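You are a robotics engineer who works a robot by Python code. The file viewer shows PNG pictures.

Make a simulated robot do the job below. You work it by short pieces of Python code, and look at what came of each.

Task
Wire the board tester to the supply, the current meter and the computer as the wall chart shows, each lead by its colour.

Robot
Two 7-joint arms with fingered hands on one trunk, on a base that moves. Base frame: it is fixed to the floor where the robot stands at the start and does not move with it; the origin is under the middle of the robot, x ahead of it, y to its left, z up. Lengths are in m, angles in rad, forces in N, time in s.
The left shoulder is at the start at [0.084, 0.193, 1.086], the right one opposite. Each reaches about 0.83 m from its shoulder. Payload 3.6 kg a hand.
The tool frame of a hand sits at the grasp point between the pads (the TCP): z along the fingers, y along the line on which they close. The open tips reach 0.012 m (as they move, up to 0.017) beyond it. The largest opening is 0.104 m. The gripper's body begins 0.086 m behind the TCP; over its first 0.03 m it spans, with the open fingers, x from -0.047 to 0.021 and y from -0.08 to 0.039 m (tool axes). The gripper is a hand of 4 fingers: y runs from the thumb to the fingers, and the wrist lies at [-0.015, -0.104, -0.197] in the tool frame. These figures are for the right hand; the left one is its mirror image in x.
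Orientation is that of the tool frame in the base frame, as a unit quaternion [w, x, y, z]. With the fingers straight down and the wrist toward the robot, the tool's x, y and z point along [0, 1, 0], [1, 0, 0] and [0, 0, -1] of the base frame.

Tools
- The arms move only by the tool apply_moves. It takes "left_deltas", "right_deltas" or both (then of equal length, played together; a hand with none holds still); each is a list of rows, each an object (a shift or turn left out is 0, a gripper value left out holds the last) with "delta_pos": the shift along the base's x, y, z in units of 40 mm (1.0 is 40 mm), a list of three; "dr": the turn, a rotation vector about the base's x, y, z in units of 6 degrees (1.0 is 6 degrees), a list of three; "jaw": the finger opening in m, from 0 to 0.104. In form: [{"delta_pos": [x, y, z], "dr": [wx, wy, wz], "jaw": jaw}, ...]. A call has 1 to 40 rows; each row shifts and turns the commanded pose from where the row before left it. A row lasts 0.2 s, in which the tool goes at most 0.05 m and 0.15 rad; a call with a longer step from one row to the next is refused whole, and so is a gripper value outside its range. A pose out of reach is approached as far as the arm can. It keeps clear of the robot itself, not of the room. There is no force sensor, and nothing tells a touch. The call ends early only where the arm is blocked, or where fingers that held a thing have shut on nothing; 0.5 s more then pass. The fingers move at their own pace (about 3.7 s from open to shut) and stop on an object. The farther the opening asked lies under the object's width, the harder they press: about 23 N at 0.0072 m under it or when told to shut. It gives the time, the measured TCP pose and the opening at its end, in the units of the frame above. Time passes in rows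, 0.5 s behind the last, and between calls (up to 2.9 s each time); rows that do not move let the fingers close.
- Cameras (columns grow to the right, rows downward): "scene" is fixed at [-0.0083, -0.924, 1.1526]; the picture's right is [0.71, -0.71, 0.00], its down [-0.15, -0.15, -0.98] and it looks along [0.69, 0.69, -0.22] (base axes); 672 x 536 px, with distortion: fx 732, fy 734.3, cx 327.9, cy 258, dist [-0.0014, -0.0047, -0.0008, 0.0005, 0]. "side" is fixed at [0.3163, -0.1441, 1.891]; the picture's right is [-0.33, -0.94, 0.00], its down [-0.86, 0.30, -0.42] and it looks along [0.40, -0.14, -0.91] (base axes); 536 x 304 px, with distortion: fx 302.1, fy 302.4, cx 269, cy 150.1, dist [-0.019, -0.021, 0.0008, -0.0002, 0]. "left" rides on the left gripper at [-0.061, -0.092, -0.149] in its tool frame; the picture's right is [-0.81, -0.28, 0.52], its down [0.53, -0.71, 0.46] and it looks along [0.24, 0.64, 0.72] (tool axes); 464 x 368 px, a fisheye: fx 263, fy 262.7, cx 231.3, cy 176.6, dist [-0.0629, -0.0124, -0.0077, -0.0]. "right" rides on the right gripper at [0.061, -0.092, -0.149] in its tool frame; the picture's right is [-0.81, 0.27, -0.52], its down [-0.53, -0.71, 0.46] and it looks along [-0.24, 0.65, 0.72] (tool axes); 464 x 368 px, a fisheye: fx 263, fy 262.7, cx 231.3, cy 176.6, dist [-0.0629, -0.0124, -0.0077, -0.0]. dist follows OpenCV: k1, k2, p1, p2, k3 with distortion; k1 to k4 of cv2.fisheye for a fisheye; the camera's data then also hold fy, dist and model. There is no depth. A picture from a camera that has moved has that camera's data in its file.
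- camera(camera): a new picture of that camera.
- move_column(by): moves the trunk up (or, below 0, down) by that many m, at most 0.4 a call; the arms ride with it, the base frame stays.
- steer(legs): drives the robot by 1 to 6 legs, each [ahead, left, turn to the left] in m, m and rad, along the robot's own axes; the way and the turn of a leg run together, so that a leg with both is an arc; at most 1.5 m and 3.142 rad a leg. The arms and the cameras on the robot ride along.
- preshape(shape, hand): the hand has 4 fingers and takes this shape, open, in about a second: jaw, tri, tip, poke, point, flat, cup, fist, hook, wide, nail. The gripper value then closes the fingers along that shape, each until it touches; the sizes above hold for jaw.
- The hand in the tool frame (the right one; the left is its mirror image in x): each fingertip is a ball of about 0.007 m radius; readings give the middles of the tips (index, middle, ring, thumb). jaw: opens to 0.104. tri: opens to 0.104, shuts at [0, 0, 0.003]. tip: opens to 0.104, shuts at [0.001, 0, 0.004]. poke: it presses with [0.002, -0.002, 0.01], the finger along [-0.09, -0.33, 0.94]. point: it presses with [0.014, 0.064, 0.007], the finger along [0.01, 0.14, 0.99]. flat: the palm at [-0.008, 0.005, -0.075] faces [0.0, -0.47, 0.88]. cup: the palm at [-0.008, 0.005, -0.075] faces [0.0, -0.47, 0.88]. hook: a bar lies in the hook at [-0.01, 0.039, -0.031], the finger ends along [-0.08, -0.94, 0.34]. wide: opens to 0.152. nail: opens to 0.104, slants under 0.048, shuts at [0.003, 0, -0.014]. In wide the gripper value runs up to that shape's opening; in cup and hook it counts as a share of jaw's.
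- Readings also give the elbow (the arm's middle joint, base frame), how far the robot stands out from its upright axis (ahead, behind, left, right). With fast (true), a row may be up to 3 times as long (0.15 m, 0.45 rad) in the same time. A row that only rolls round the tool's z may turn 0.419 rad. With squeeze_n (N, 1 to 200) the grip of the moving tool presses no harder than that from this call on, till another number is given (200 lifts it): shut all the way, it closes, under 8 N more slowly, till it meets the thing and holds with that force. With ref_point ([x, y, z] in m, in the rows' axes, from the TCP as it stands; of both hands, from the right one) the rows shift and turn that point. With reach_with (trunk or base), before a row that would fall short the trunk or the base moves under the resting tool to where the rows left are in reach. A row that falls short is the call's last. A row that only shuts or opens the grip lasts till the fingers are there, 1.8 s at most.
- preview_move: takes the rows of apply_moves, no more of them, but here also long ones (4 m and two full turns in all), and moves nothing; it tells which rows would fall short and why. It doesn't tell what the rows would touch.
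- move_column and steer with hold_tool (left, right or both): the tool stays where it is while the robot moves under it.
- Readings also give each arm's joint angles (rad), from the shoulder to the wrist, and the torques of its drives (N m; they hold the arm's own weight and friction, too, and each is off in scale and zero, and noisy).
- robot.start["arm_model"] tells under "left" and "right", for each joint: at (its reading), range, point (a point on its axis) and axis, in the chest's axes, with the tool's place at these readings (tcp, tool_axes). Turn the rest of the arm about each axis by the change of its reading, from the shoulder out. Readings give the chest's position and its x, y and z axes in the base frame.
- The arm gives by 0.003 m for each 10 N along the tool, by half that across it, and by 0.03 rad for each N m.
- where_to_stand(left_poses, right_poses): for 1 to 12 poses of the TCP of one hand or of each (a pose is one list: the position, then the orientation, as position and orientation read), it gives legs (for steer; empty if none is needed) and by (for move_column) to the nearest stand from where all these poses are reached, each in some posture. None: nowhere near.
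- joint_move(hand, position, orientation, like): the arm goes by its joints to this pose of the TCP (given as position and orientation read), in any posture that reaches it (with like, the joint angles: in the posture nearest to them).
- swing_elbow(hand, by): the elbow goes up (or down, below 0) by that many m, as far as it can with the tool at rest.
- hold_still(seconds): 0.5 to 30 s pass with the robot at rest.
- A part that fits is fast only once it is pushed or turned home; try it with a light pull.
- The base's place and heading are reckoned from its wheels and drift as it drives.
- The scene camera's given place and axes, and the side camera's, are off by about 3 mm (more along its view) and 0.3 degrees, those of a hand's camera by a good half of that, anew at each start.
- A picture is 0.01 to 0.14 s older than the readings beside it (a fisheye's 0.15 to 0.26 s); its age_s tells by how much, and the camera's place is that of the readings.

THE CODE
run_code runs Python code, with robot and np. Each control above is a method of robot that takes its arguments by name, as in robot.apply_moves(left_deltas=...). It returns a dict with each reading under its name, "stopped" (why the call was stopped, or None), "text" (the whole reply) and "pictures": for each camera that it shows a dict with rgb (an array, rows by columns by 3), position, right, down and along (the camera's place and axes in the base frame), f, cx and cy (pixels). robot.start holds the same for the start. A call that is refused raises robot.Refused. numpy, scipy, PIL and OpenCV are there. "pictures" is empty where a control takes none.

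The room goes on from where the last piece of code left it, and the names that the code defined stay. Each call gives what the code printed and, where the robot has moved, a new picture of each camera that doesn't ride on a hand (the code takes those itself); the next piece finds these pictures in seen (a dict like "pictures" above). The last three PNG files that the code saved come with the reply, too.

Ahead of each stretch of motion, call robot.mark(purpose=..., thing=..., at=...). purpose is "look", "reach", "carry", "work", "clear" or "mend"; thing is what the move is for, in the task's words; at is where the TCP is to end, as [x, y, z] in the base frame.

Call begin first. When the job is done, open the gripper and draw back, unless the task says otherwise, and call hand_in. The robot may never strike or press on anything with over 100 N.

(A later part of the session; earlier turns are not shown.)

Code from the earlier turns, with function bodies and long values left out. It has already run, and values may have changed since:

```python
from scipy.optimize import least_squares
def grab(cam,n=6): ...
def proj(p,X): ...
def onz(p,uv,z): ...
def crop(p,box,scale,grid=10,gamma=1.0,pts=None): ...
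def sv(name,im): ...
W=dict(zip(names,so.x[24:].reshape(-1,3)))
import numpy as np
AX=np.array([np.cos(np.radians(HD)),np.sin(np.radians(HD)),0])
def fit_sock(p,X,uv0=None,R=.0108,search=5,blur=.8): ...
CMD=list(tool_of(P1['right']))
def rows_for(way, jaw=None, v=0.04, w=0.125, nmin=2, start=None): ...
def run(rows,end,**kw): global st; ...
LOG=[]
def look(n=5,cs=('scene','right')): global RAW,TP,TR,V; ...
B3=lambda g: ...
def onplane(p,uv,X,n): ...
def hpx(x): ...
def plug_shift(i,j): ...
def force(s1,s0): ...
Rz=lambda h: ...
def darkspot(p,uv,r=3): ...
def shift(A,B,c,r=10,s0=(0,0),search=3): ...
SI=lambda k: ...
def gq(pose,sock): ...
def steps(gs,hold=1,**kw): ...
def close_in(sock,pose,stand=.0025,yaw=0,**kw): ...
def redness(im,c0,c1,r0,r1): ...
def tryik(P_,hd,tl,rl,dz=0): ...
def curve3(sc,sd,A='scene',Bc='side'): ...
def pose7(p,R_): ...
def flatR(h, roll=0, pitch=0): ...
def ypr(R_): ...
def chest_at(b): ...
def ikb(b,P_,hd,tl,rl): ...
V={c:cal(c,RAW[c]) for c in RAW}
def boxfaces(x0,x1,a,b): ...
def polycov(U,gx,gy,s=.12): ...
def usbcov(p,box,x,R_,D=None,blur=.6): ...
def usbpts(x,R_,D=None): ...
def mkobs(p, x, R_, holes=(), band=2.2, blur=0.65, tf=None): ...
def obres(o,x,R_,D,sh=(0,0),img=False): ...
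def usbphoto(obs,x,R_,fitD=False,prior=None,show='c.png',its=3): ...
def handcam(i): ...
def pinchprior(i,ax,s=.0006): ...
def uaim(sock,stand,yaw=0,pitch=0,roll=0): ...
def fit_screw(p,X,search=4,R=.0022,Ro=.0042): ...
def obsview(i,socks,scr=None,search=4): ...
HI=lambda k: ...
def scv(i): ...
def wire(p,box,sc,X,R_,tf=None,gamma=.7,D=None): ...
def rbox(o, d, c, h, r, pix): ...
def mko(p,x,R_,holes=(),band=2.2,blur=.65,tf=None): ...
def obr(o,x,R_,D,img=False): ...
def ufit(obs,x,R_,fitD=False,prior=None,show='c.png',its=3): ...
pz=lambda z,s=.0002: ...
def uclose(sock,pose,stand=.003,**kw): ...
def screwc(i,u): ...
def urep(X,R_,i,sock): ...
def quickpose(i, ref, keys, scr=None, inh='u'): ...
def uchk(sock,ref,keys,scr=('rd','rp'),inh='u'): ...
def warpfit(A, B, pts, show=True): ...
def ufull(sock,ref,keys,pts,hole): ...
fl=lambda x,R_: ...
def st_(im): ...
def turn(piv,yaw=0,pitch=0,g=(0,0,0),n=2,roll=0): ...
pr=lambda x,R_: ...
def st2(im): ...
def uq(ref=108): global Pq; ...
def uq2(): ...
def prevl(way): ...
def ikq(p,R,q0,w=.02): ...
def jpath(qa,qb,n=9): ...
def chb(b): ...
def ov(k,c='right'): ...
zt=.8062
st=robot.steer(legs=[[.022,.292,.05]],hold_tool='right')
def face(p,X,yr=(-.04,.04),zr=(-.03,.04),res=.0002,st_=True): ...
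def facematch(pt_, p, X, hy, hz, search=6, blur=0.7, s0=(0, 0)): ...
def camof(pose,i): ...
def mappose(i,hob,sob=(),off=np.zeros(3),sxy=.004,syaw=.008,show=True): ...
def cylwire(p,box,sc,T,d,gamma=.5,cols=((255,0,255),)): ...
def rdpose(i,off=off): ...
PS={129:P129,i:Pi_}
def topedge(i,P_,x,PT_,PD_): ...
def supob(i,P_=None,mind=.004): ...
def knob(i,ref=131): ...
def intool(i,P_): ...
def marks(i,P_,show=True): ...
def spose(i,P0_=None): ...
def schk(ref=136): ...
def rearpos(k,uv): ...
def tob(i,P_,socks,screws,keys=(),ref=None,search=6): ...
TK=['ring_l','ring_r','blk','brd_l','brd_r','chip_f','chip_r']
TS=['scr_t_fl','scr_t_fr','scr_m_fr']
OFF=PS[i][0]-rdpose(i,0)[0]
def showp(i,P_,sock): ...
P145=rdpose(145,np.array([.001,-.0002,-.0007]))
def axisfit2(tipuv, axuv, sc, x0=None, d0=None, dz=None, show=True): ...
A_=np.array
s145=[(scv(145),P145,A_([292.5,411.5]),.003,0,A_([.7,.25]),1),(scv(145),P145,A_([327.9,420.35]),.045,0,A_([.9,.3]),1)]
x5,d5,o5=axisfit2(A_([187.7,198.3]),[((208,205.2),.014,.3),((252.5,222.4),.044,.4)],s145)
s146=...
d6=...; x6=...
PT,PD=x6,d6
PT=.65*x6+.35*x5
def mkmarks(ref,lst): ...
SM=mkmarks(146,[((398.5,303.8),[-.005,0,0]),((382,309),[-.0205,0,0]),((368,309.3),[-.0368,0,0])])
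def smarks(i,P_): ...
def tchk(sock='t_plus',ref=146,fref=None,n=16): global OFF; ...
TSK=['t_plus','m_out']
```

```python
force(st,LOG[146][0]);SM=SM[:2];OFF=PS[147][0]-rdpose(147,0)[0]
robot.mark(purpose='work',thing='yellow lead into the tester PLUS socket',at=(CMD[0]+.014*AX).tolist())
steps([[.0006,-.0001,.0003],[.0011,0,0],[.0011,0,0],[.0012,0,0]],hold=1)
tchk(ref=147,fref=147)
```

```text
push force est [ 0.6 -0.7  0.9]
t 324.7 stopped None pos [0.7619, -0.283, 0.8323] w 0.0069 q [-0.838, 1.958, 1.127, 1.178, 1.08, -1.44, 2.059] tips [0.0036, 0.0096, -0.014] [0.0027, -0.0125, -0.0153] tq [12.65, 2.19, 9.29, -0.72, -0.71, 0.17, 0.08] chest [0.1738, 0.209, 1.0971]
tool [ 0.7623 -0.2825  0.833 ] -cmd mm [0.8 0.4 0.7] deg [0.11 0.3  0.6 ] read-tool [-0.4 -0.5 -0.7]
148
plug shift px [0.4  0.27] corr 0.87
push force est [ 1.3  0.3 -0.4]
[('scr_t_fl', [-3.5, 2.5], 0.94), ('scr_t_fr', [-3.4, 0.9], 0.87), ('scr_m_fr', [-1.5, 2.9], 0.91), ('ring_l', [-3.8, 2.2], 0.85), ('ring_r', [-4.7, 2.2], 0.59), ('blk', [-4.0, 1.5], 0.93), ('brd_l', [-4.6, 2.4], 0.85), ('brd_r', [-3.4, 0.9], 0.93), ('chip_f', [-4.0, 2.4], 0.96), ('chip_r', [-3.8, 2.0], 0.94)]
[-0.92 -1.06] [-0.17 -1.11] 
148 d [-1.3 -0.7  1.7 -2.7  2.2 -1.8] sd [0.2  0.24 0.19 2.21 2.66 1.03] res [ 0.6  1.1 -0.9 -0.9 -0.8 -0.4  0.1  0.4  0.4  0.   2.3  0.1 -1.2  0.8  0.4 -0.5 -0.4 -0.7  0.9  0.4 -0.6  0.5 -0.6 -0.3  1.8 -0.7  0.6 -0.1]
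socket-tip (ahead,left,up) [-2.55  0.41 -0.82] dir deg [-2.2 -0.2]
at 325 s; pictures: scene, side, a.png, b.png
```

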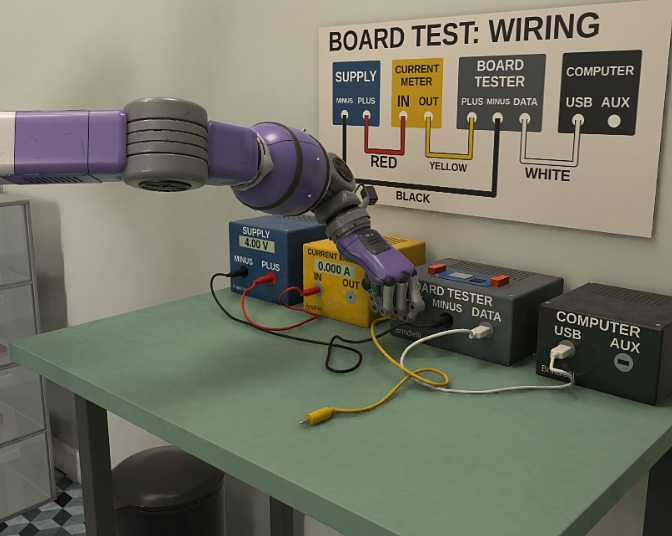

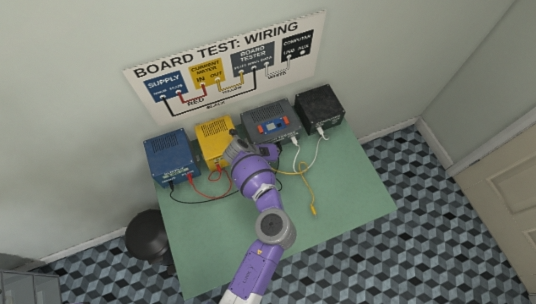

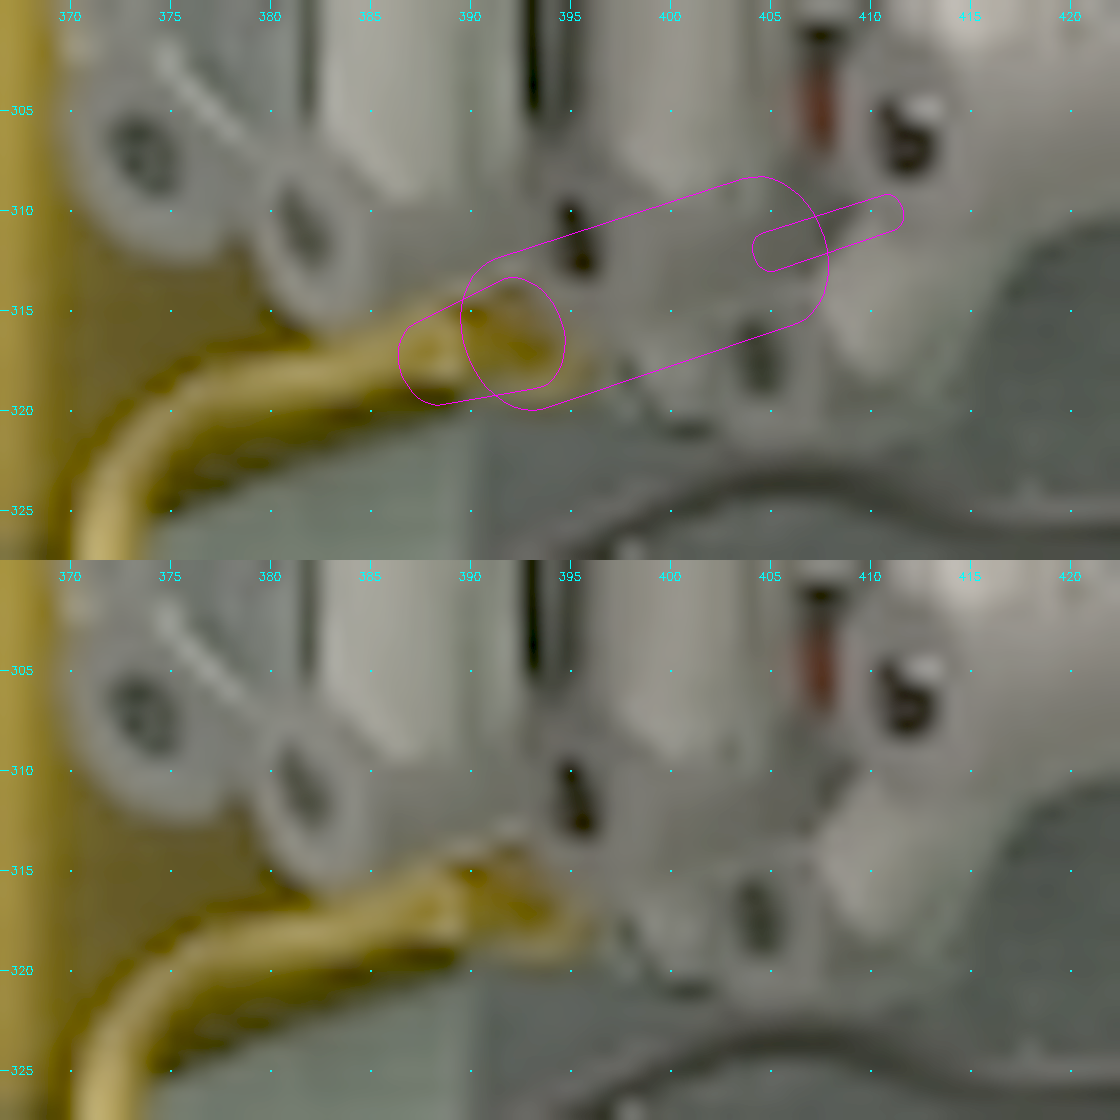

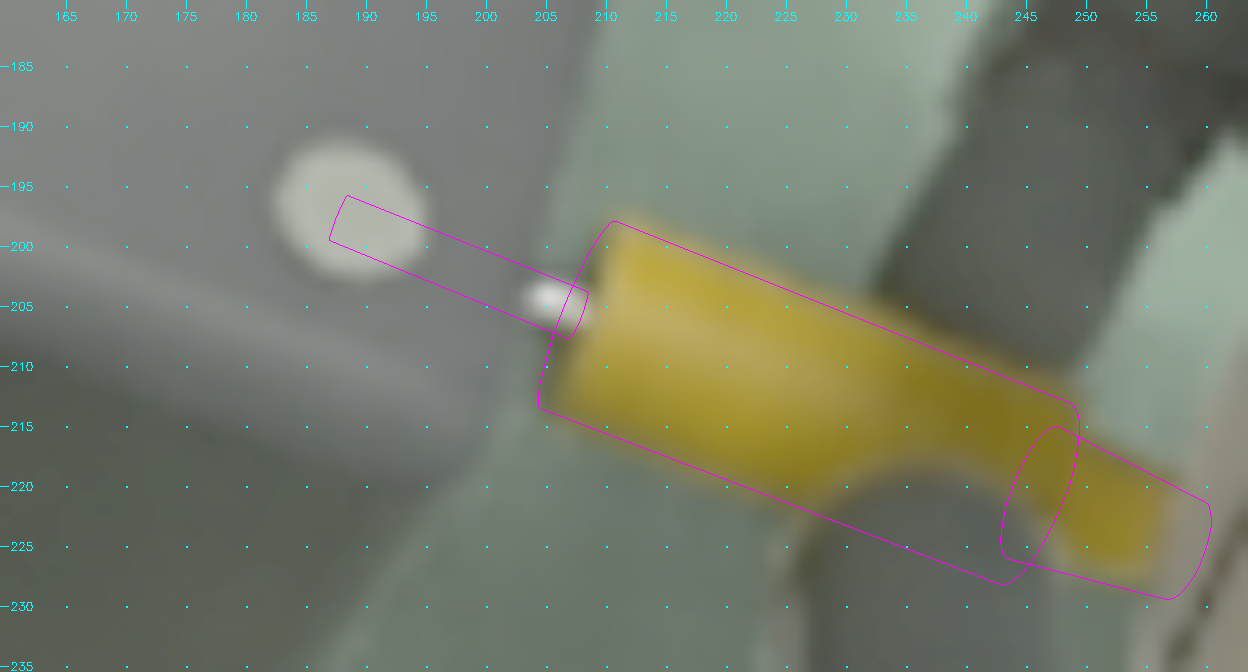

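```python
steps([[.0025,0,-.0002],[.0025,0,-.0002]],hold=0)
f_=force(st,LOG[147][0])
if f_[0]<6:
    steps([[.001,0,0],[.001,0,0],[.0015,0,0],[.0015,.0001,0],[.002,.0002,0],[.002,.0003,0],[.002,.0004,0],[.002,.0004,0],[.002,.0004,0]],hold=2,squeeze_n=20)
OFF=A_([.0008,-.002,.0])
i=tchk(ref=147,fref=147)
sv('b.png',cylwire(camof(PS[i],i),(215,190,285,245),16,W['t_plus']+.014*AX,AX))
sv('c.png',cylwire(scv(i),(380,300,430,330),20,W['t_plus']+.014*AX,AX))
```

```text
t 325.6 stopped None pos [0.7655, -0.2816, 0.8337] w 0.0069 q [-0.843, 1.976, 1.127, 1.15, 1.087, -1.433, 2.051] tips [0.0036, 0.0096, -0.014] [0.002, -0.012, -0.016] tq [13.22, 2.78, 9.86, -0.6, -0.7, 0.52, 0.1] chest [0.1737, 0.2089, 1.0971]
push force est [ 2.6  0.9 -0.2]
t 327.9 stopped None pos [0.7731, -0.2827, 0.8312] w 0.0061 q [-0.864, 2.026, 1.126, 1.068, 1.112, -1.415, 2.033] tips [0.0025, 0.01, -0.0144] [0.0005, -0.0097, -0.0167] tq [16.93, 5.41, 12.93, 0.46, -1.2, 3.08, 0.34] chest [0.173, 0.2091, 1.0968]
tool [ 0.7759 -0.283   0.8319] -cmd mm [-5.4 -2.9 -0. ] deg [-0.2   0.32 -0.14] read-tool [-2.8  0.3 -0.7]
149
plug shift px [6.55 3.36] corr 0.31
push force est [14.   2.1  0.4]
[('scr_t_fl', [2.4, 0.7], 0.95), ('scr_t_fr', [-0.8, 0.4], 0.82), ('scr_m_fr', [6.6, 0.2], 0.9), ('ring_l', [1.3, 0.8], 0.71), ('ring_r', [-1.8, 1.0], 0.56), ('blk', [-0.3, 0.4], 0.94), ('brd_l', [0.2, 0.8], 0.86), ('brd_r', [-0.0, -0.1], 0.95), ('chip_f', [0.4, 0.8], 0.96), ('chip_r', [0.1, 0.8], 0.94)]
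[-3.1  -1.04] [-0.15 -0.24] 
149 d [ 0.8  0.7  0.4 -0.3  1.7 -2.8] sd [0.24 0.27 0.21 2.49 3.16 1.41] res [ 0.6  0.2 -0.7 -0.3 -0.2 -0.1  2.3  0.1 -1.9  0.5  0.3 -0.  -0.6 -0.8  5.5  2.1 -0.4 -1.4  0.4  0.4  0.5 -0.1  0.4 -0.2]
socket-tip (ahead,left,up) [-16.61   0.77   0.17] dir deg [-2.9 -0.3]
at 328 s; pictures: scene, side, a.png, b.png, c.png
```

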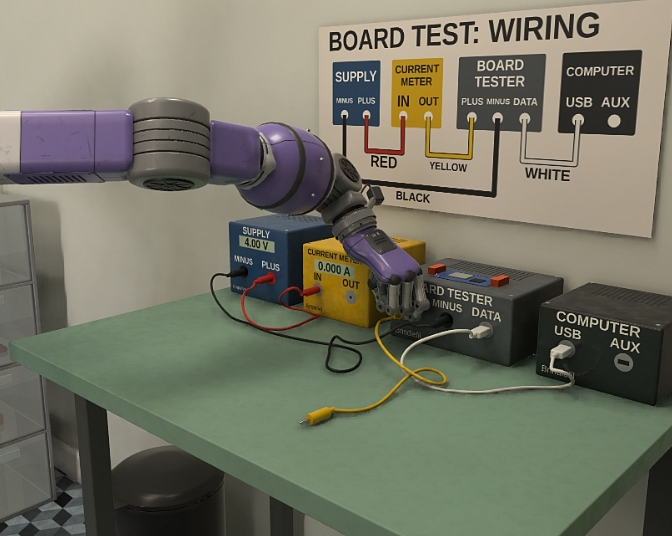

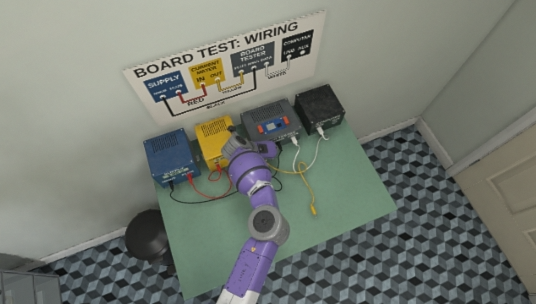

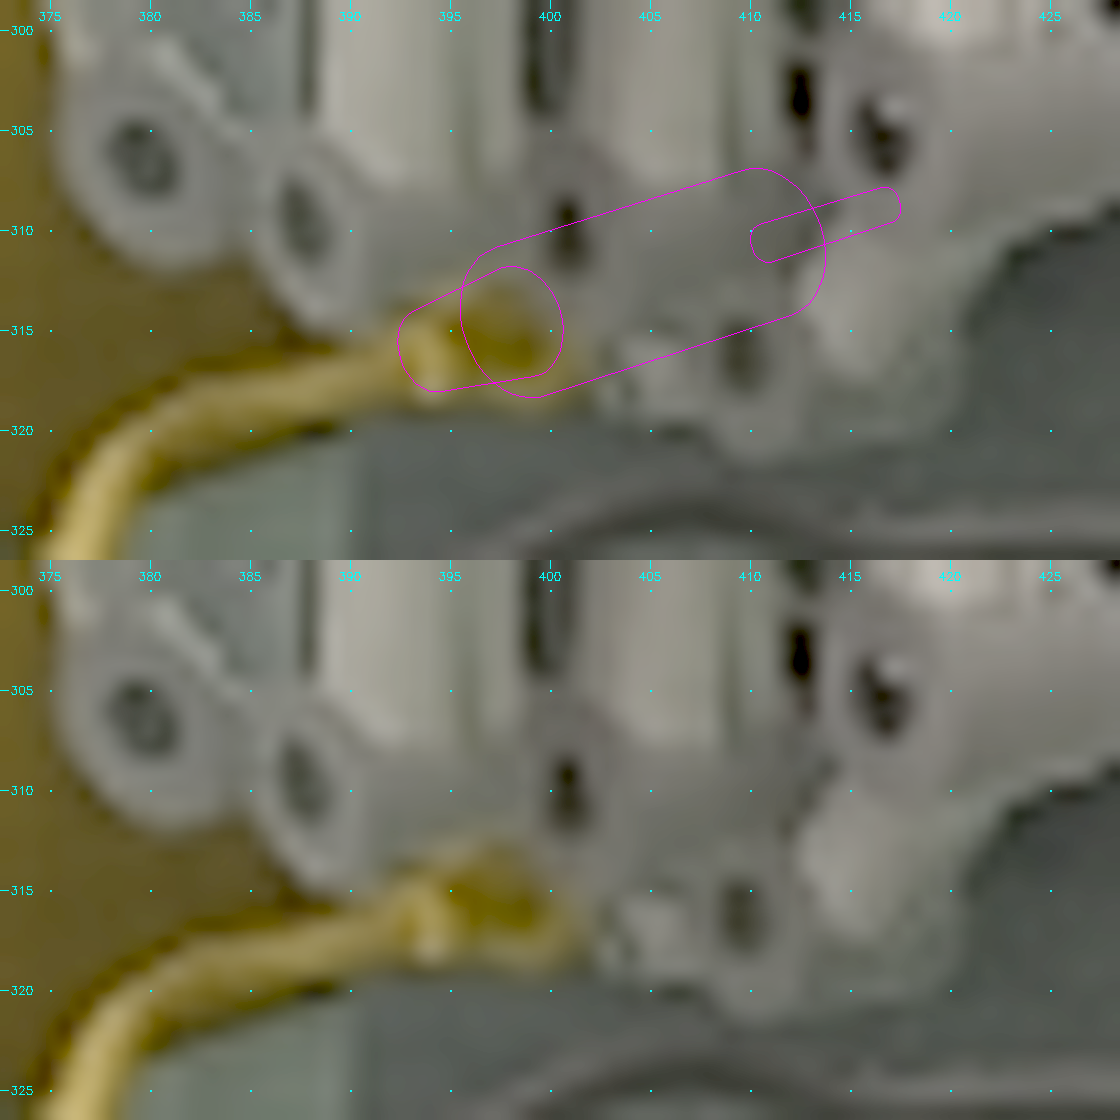

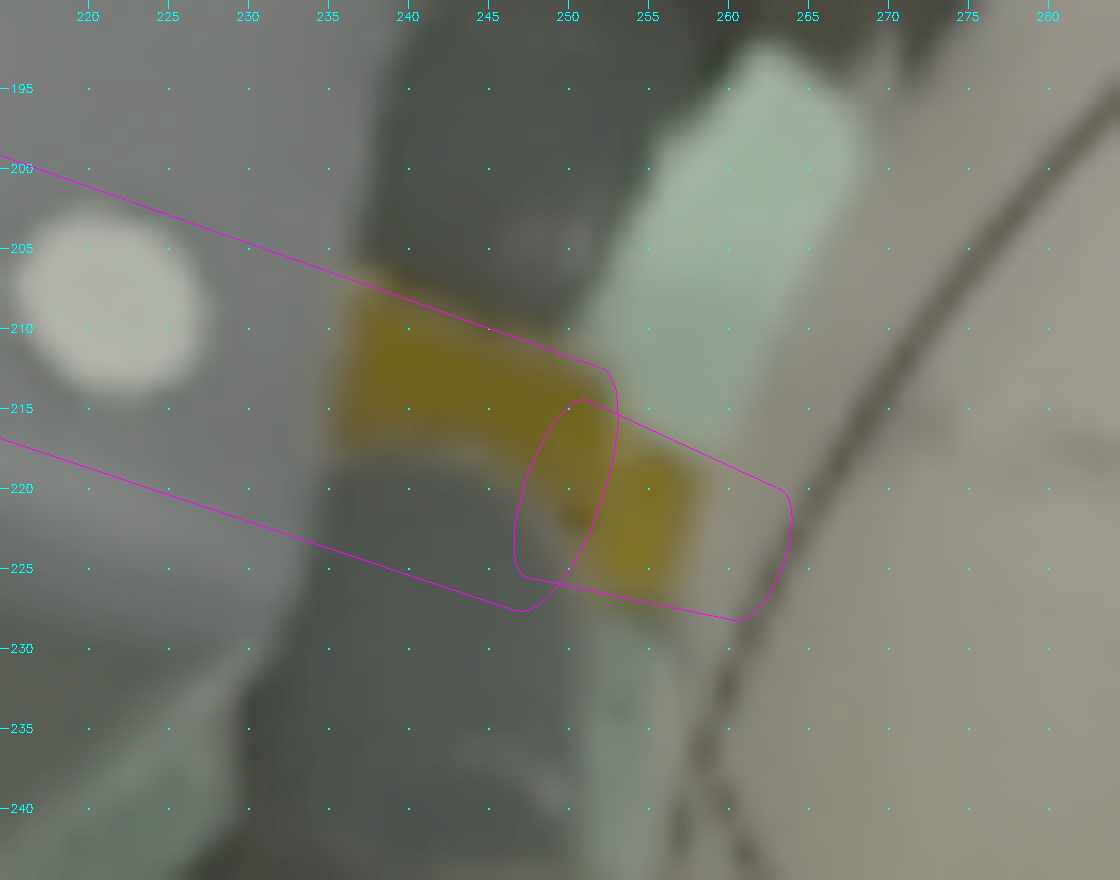

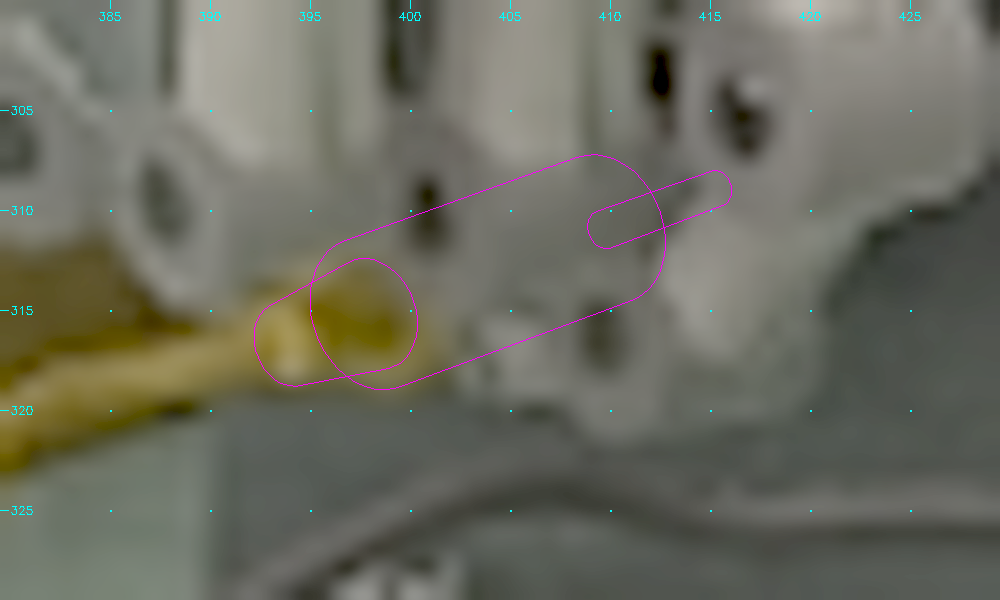

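```python
steps([[-.0045,-.0008,0],[-.004,-.0007,0],[-.003,-.0004,0]],hold=2)
i=tchk(ref=147,fref=147)
print(shift(SI(149),SI(i),(396,316),3))
sv('b.png',cylwire(camof(PS[i],i),(215,190,285,245),16,W['t_plus']+.014*AX,AX))
sv('c.png',cylwire(scv(i),(380,300,430,330),20,W['t_plus']+.014*AX,AX))
```

```text
t 329.0 stopped None pos [0.7713, -0.2816, 0.8334] w 0.0057 q [-0.846, 1.997, 1.121, 1.117, 1.098, -1.421, 2.044] tips [0.0031, 0.0089, -0.0143] [0.003, -0.0114, -0.0146] tq [12.11, 1.46, 7.73, -0.95, -0.42, -0.64, 0.04] chest [0.1751, 0.209, 1.0973]
tool [ 0.772  -0.282   0.8331] -cmd mm [2.  0.6 1.2] deg [-0.03  0.29  0.43] read-tool [-0.7  0.4  0.3]
150
plug shift px [-1.3  -0.32] corr 0.31
push force est [-2.5  0.3 -0.5]
[('scr_t_fl', [2.7, 0.5], 0.93), ('scr_t_fr', [-0.7, -0.5], 0.87), ('scr_m_fr', [6.7, 2.1], 0.9), ('ring_l', [1.3, -0.1], 0.79), ('ring_r', [-2.0, 0.7], 0.63), ('blk', [-0.2, -0.3], 0.96), ('brd_l', [0.5, 0.0], 0.85), ('brd_r', [-0.1, -0.8], 0.95), ('chip_f', [0.4, 0.0], 0.96), ('chip_r', [0.5, -0.2], 0.94)]
[-1.2   0.45] [0.09 0.26] 
150 d [ 0.7  0.1 -0.6 -1.3  1.  -1.5] sd [0.21 0.24 0.18 2.1  2.8  1.13] res [ 0.4  0.5 -0.2 -0.7 -0.6 -0.3  0.1 -0.2  2.   0.1 -0.9  0.7  0.4 -0.3 -1.2 -0.4  2.3 -0.5 -0.2  0.1  0.3  0.  -0.7 -0.3  0.3 -0.1]
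socket-tip (ahead,left,up) [-13.63  -0.03  -0.58] dir deg [-2.3 -0. ]
(array([-0.7033, -0.6674]), np.float64(0.8907831816275782))
at 329 s; pictures: scene, side, a.png, b.png, c.png
```

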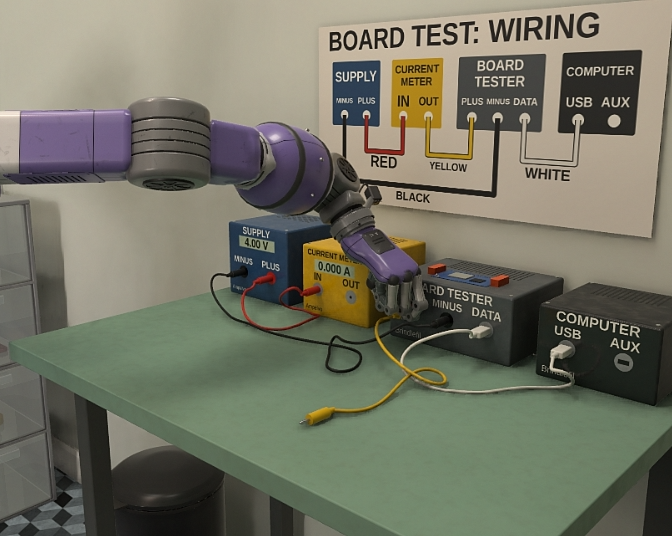

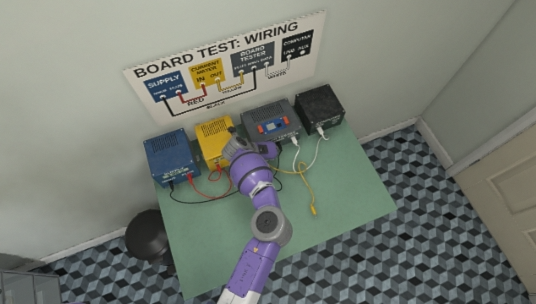

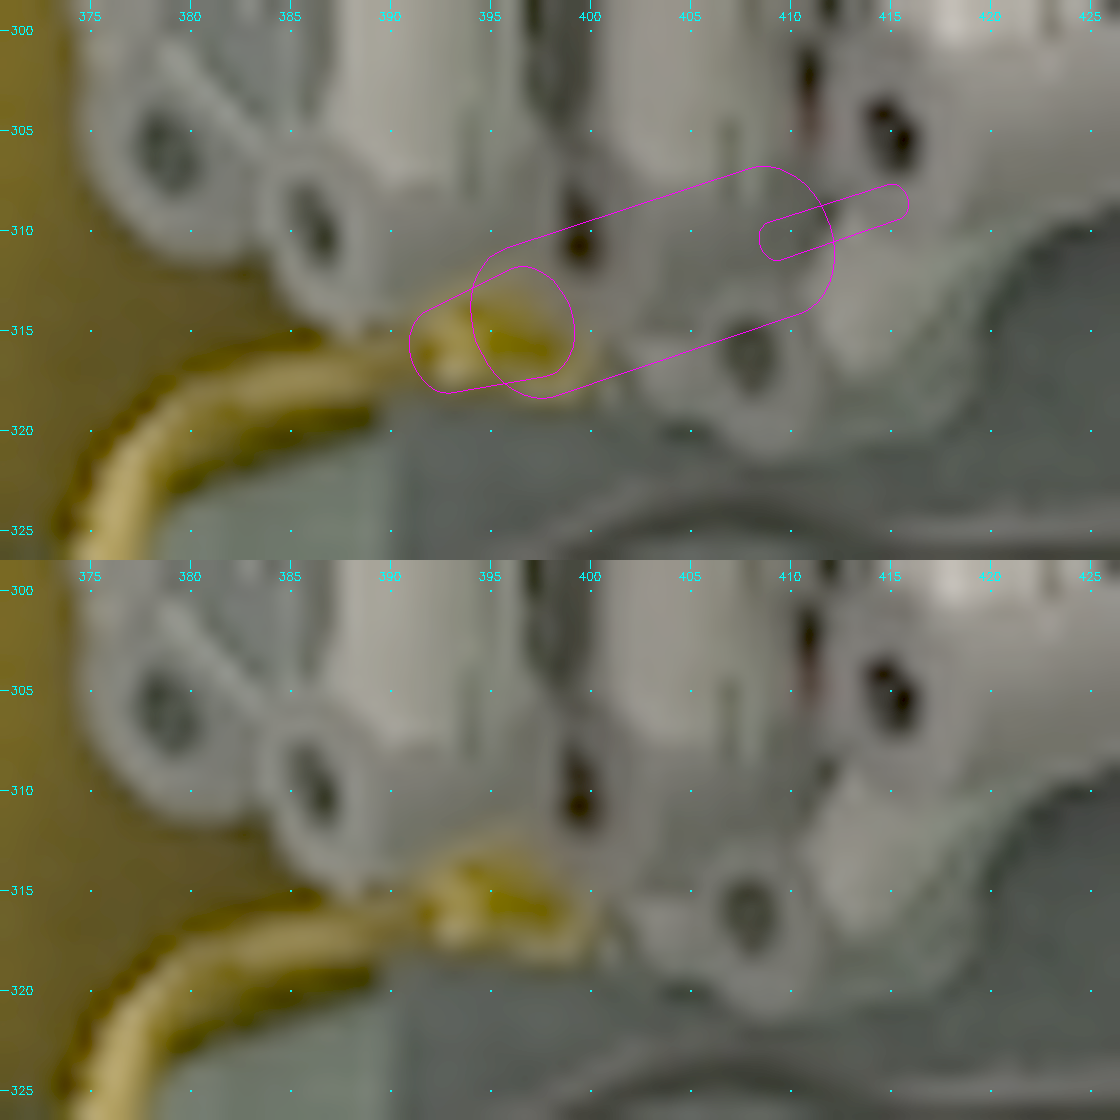

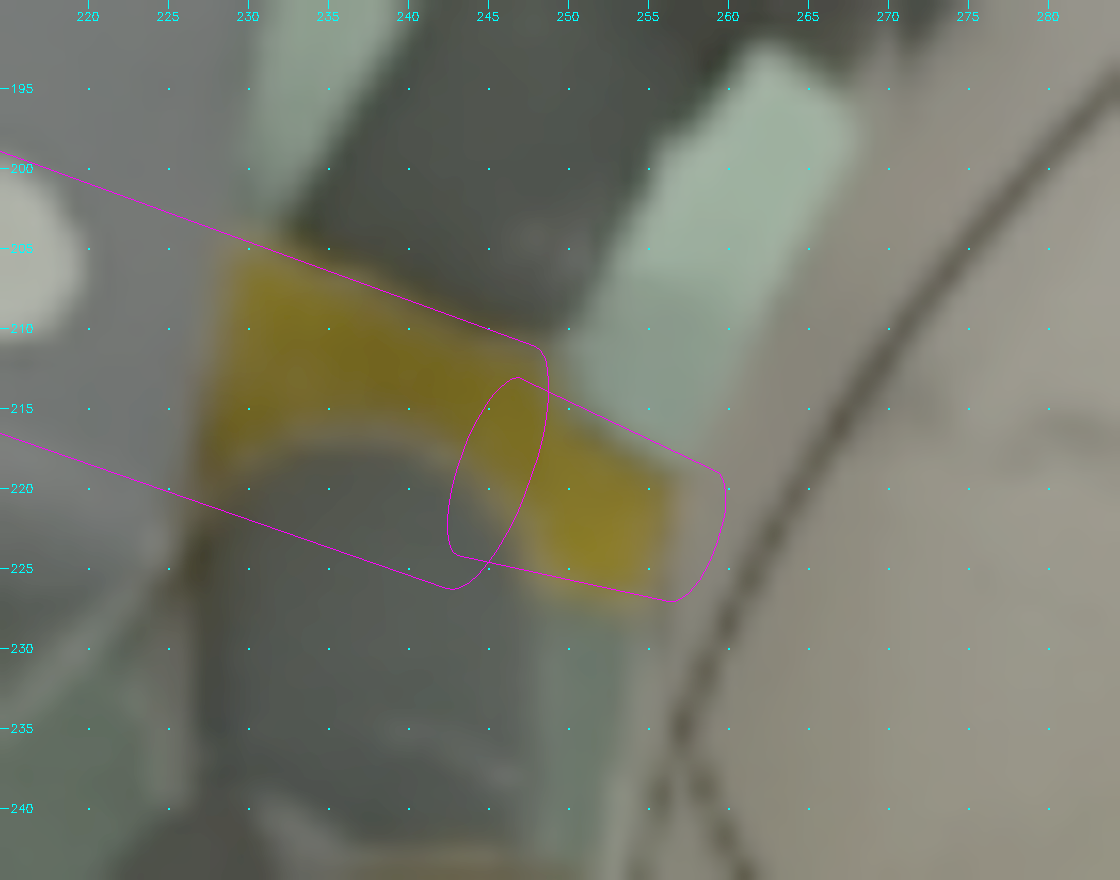

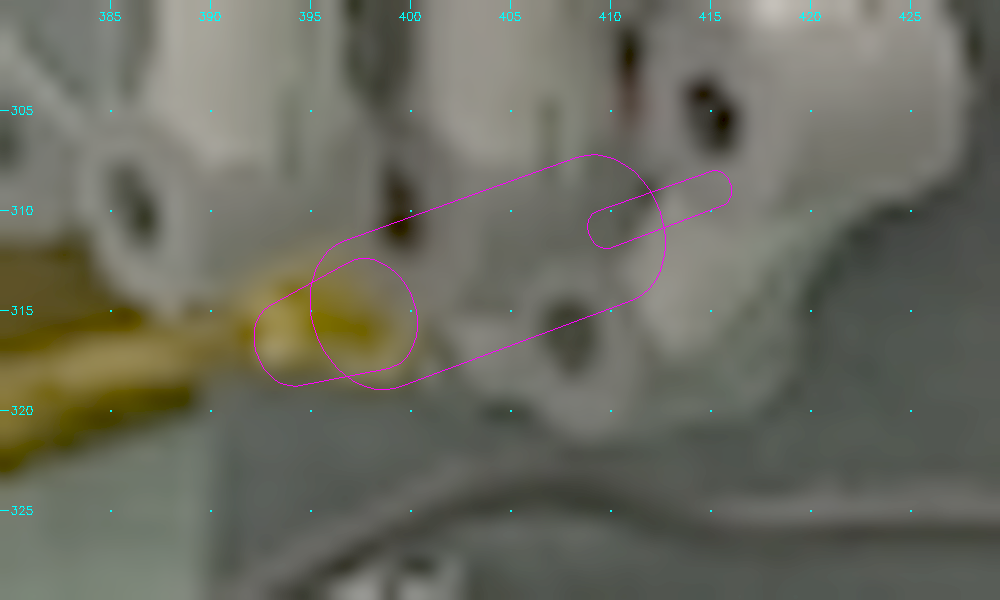

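```python
steps([[-.0014,0,0]],hold=1)
i=tchk(ref=147,fref=147)
print(shift(SI(150),SI(i),(395,316),3))
sv('b.png',cylwire(camof(PS[i],i),(215,190,285,245),16,W['t_plus']+.014*AX,AX))
sv('c.png',crop(scv(i),(290,395,350,430),18,5,.6))
sv('a.png',crop(grab('side',8),(255,130,345,230),9,10,.7))
```

```text
t 329.5 stopped None pos [0.7714, -0.2807, 0.8321] w 0.0057 q [-0.845, 1.993, 1.121, 1.124, 1.098, -1.421, 2.046] tips [0.0031, 0.0089, -0.0143] [0.0043, -0.0109, -0.0148] tq [12.38, 0.73, 7.04, -0.91, -0.14, -1.31, -0.04] chest [0.1753, 0.2089, 1.0973]
tool [ 0.7732 -0.2812  0.8321] -cmd mm [4.6 1.4 0.2] deg [0.   0.16 0.57] read-tool [-1.8  0.5 -0. ]
151
plug shift px [-1.54 -0.36] corr 0.32
push force est [-6.1  1.2  0.9]
[('scr_t_fl', [0.8, 2.3], 0.92), ('scr_t_fr', [-1.6, 0.4], 0.94), ('scr_m_fr', [4.5, 3.7], 0.91), ('ring_l', [-0.3, 1.3], 0.78), ('ring_r', [-3.4, 1.6], 0.66), ('blk', [-1.5, 0.5], 0.94), ('brd_l', [-1.3, 1.4], 0.86), ('brd_r', [-1.1, 0.0], 0.94), ('chip_f', [-0.9, 1.3], 0.96), ('chip_r', [-1.0, 1.0], 0.95)]
[-1.22  0.02] [-0.15 -0.15] 
151 d [ 0.3 -0.6  0.2 -1.8  1.5 -2.5] sd [0.22 0.25 0.18 2.21 2.84 1.18] res [ 0.8  0.2 -0.5 -1.3 -0.8 -0.2  0.   0.1  2.7  0.2 -1.2  0.7  0.1 -0.2 -0.6 -0.8  2.7 -0.5  0.6 -0.   0.1 -0.3  0.2 -0.5  0.4 -0.2]
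socket-tip (ahead,left,up) [-13.54  -0.1   -0.41] dir deg [-2.2  0. ]
(array([-0.3212,  0.0888]), np.float64(0.9237388526349102))
at 330 s; pictures: scene, side, b.png, c.png, a.png
```

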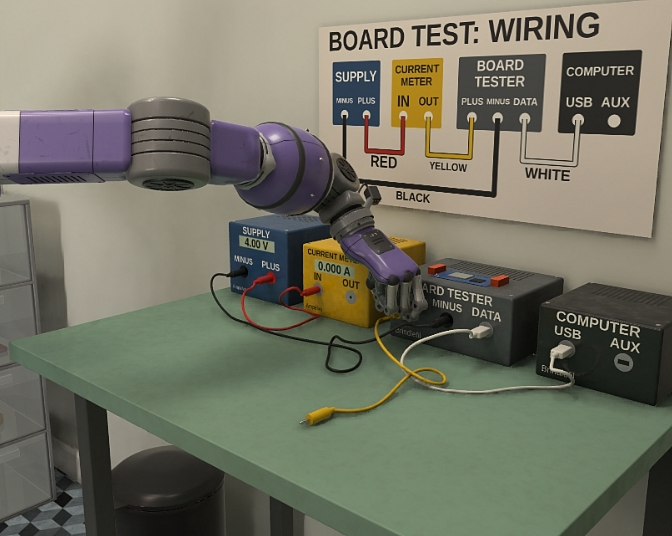

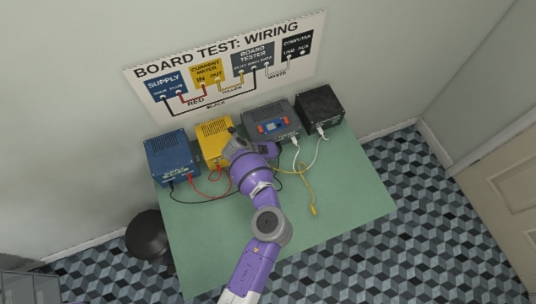

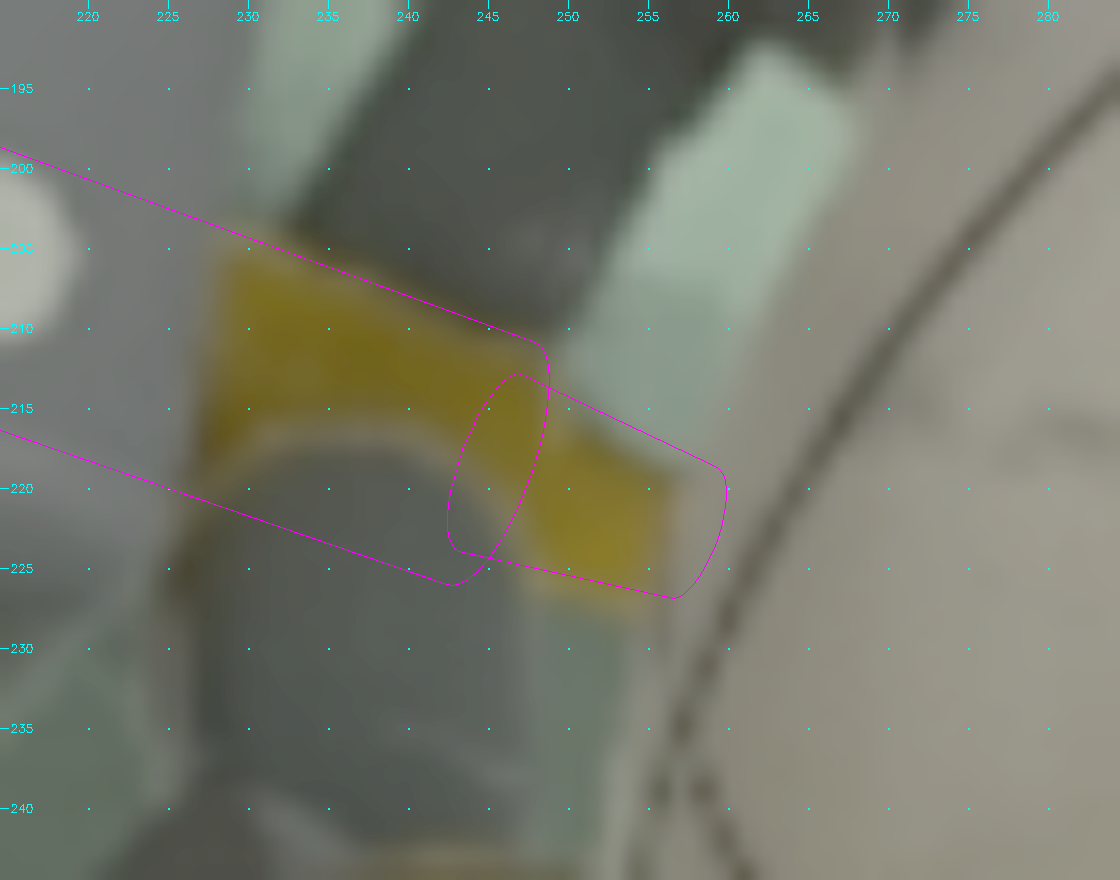

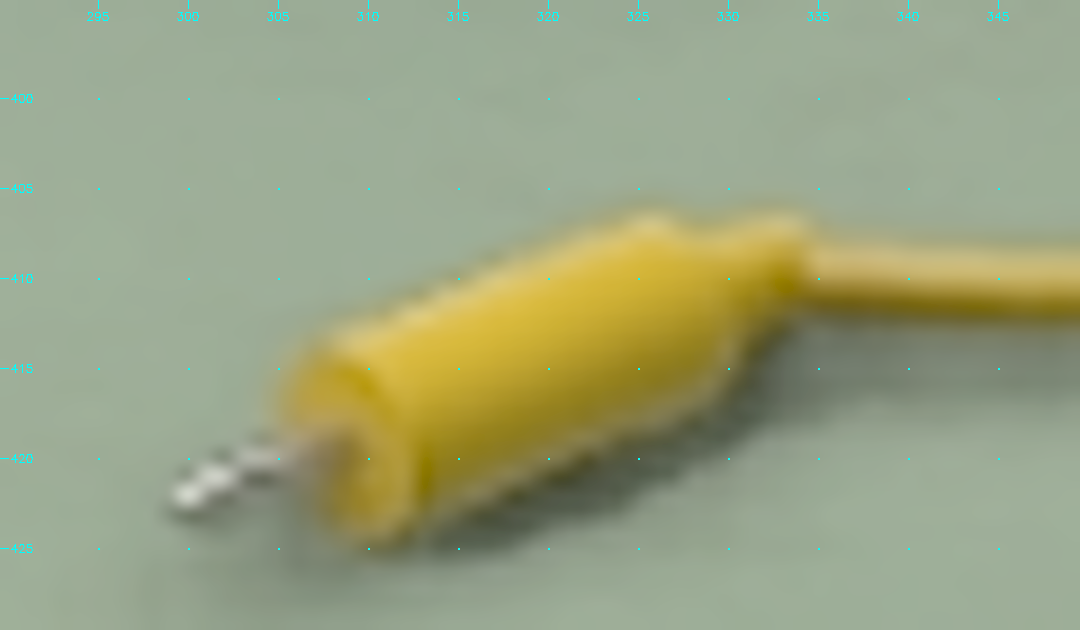

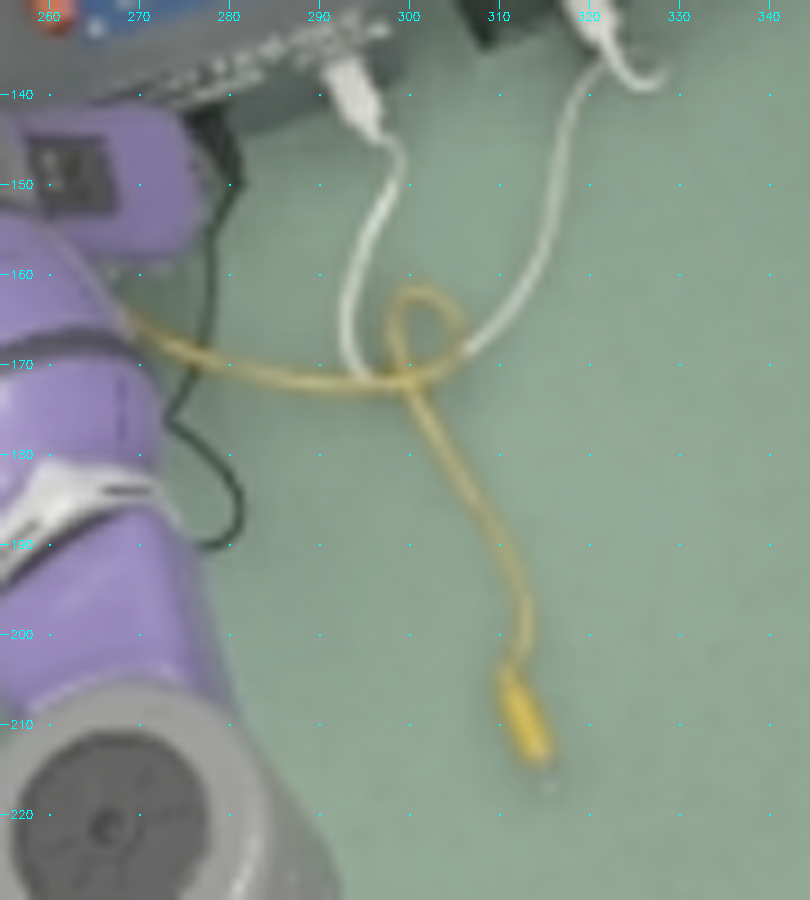

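```python
g=B3([.004,.0002,0]);p0=CMD[0]+g;R0=CMD[1]
way=[(p0-.024*R0[:,2],R0),(p0+B3([-.03,-.002,.052]),Rz(np.radians(8))@R0)]
robot.mark(purpose='clear',thing='yellow lead in the tester PLUS socket',at=way[-1][0].tolist())
rows,end=rows_for(way,v=.025,start=(p0,R0))
run([dict(delta_pos=(g/.04).tolist()),dict(jaw=.022)]+rows,end)
look(12,('scene','right','side'));i=len(LOG)-1;print(i)
P_=rdpose(i,OFF);P_=(P_[0],Rz(.005)@P_[1]);PS[i]=mappose(i,tob(i,P_,['m_out'],TS+['scr_m_fl'],TK),off=OFF,sxy=.002,syaw=.01);c=camof(PS[i],i);ims=[]
for s in('t_plus','t_minus'):
    u=np.round(proj(c,W[s])).astype(int);ims.append(cylwire(c,(u[0]-15,u[1]-20,u[0]+50,u[1]+35),10,W[s]+.014*AX,AX))
sv('a.png',np.hstack(ims));sv('c.png',crop(c,(0,0,464,368),2,40,.7))
ts=onz(V['scene'],(299,422.3),zt);es=onz(V['scene'],(333.2,409),zt);a=ts-es;print(ts,es,np.linalg.norm(a));hd=np.degrees(np.arctan2(a[1],a[0]))%360;a/=np.linalg.norm(a);print(hd)
sv('b.png',crop(V['scene'],(280,280,500,440),5,20,.7))
```

```text
t 332.0 stopped None pos [0.7419, -0.285, 0.886] w 0.0233 q [-0.653, 1.812, 1.121, 1.377, 1.011, -1.517, 1.909] tips [0.002, 0.0186, -0.0133] [0.0031, -0.0195, -0.0147] tq [11.0, 3.59, 10.04, 0.31, -0.71, -0.15, 0.05] chest [0.1748, 0.2092, 1.0973]
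tool [ 0.7437 -0.2859  0.8856] -cmd mm [ 0.9 -0.2  1.7] deg [-0.06  0.32  0.32] read-tool [-1.8  0.9  0.4]
152
[('m_out', [-1.4, 3.0], 0.55), ('scr_t_fl', [1.7, 0.8], 0.95), ('scr_t_fr', [-1.3, -0.2], 0.94), ('scr_m_fr', [3.5, 2.5], 0.92), ('ring_l', [0.2, 0.7], 0.93), ('ring_r', [-1.3, 0.7], 0.84), ('blk', [-0.8, 0.4], 0.97), ('brd_l', [0.1, 0.5], 0.9), ('brd_r', [-0.7, 0.2], 0.95), ('chip_f', [-0.0, 0.8], 0.98), ('chip_r', [-0.2, 0.5], 0.98)]
152 d [ 0.8  0.7 -0.  -2.3  0.4 -8.7] sd [0.13 0.24 0.47 2.85 3.5  1.29] res [-0.1  0.9  0.2 -0.2 -0.2 -0.6  0.1  0.2  0.3 -0.2  0.9  0.6 -0.4 -0.3  0.1 -0.3 -0.7 -0.3  0.4  0.3 -0.  -0.6  0.1 -0.9]
[ 0.4895 -0.3807  0.8062] [ 0.5397 -0.3827  0.8062] 0.05027102994299366
177.63522571867412
at 332 s; pictures: scene, side, a.png, c.png, b.png
```

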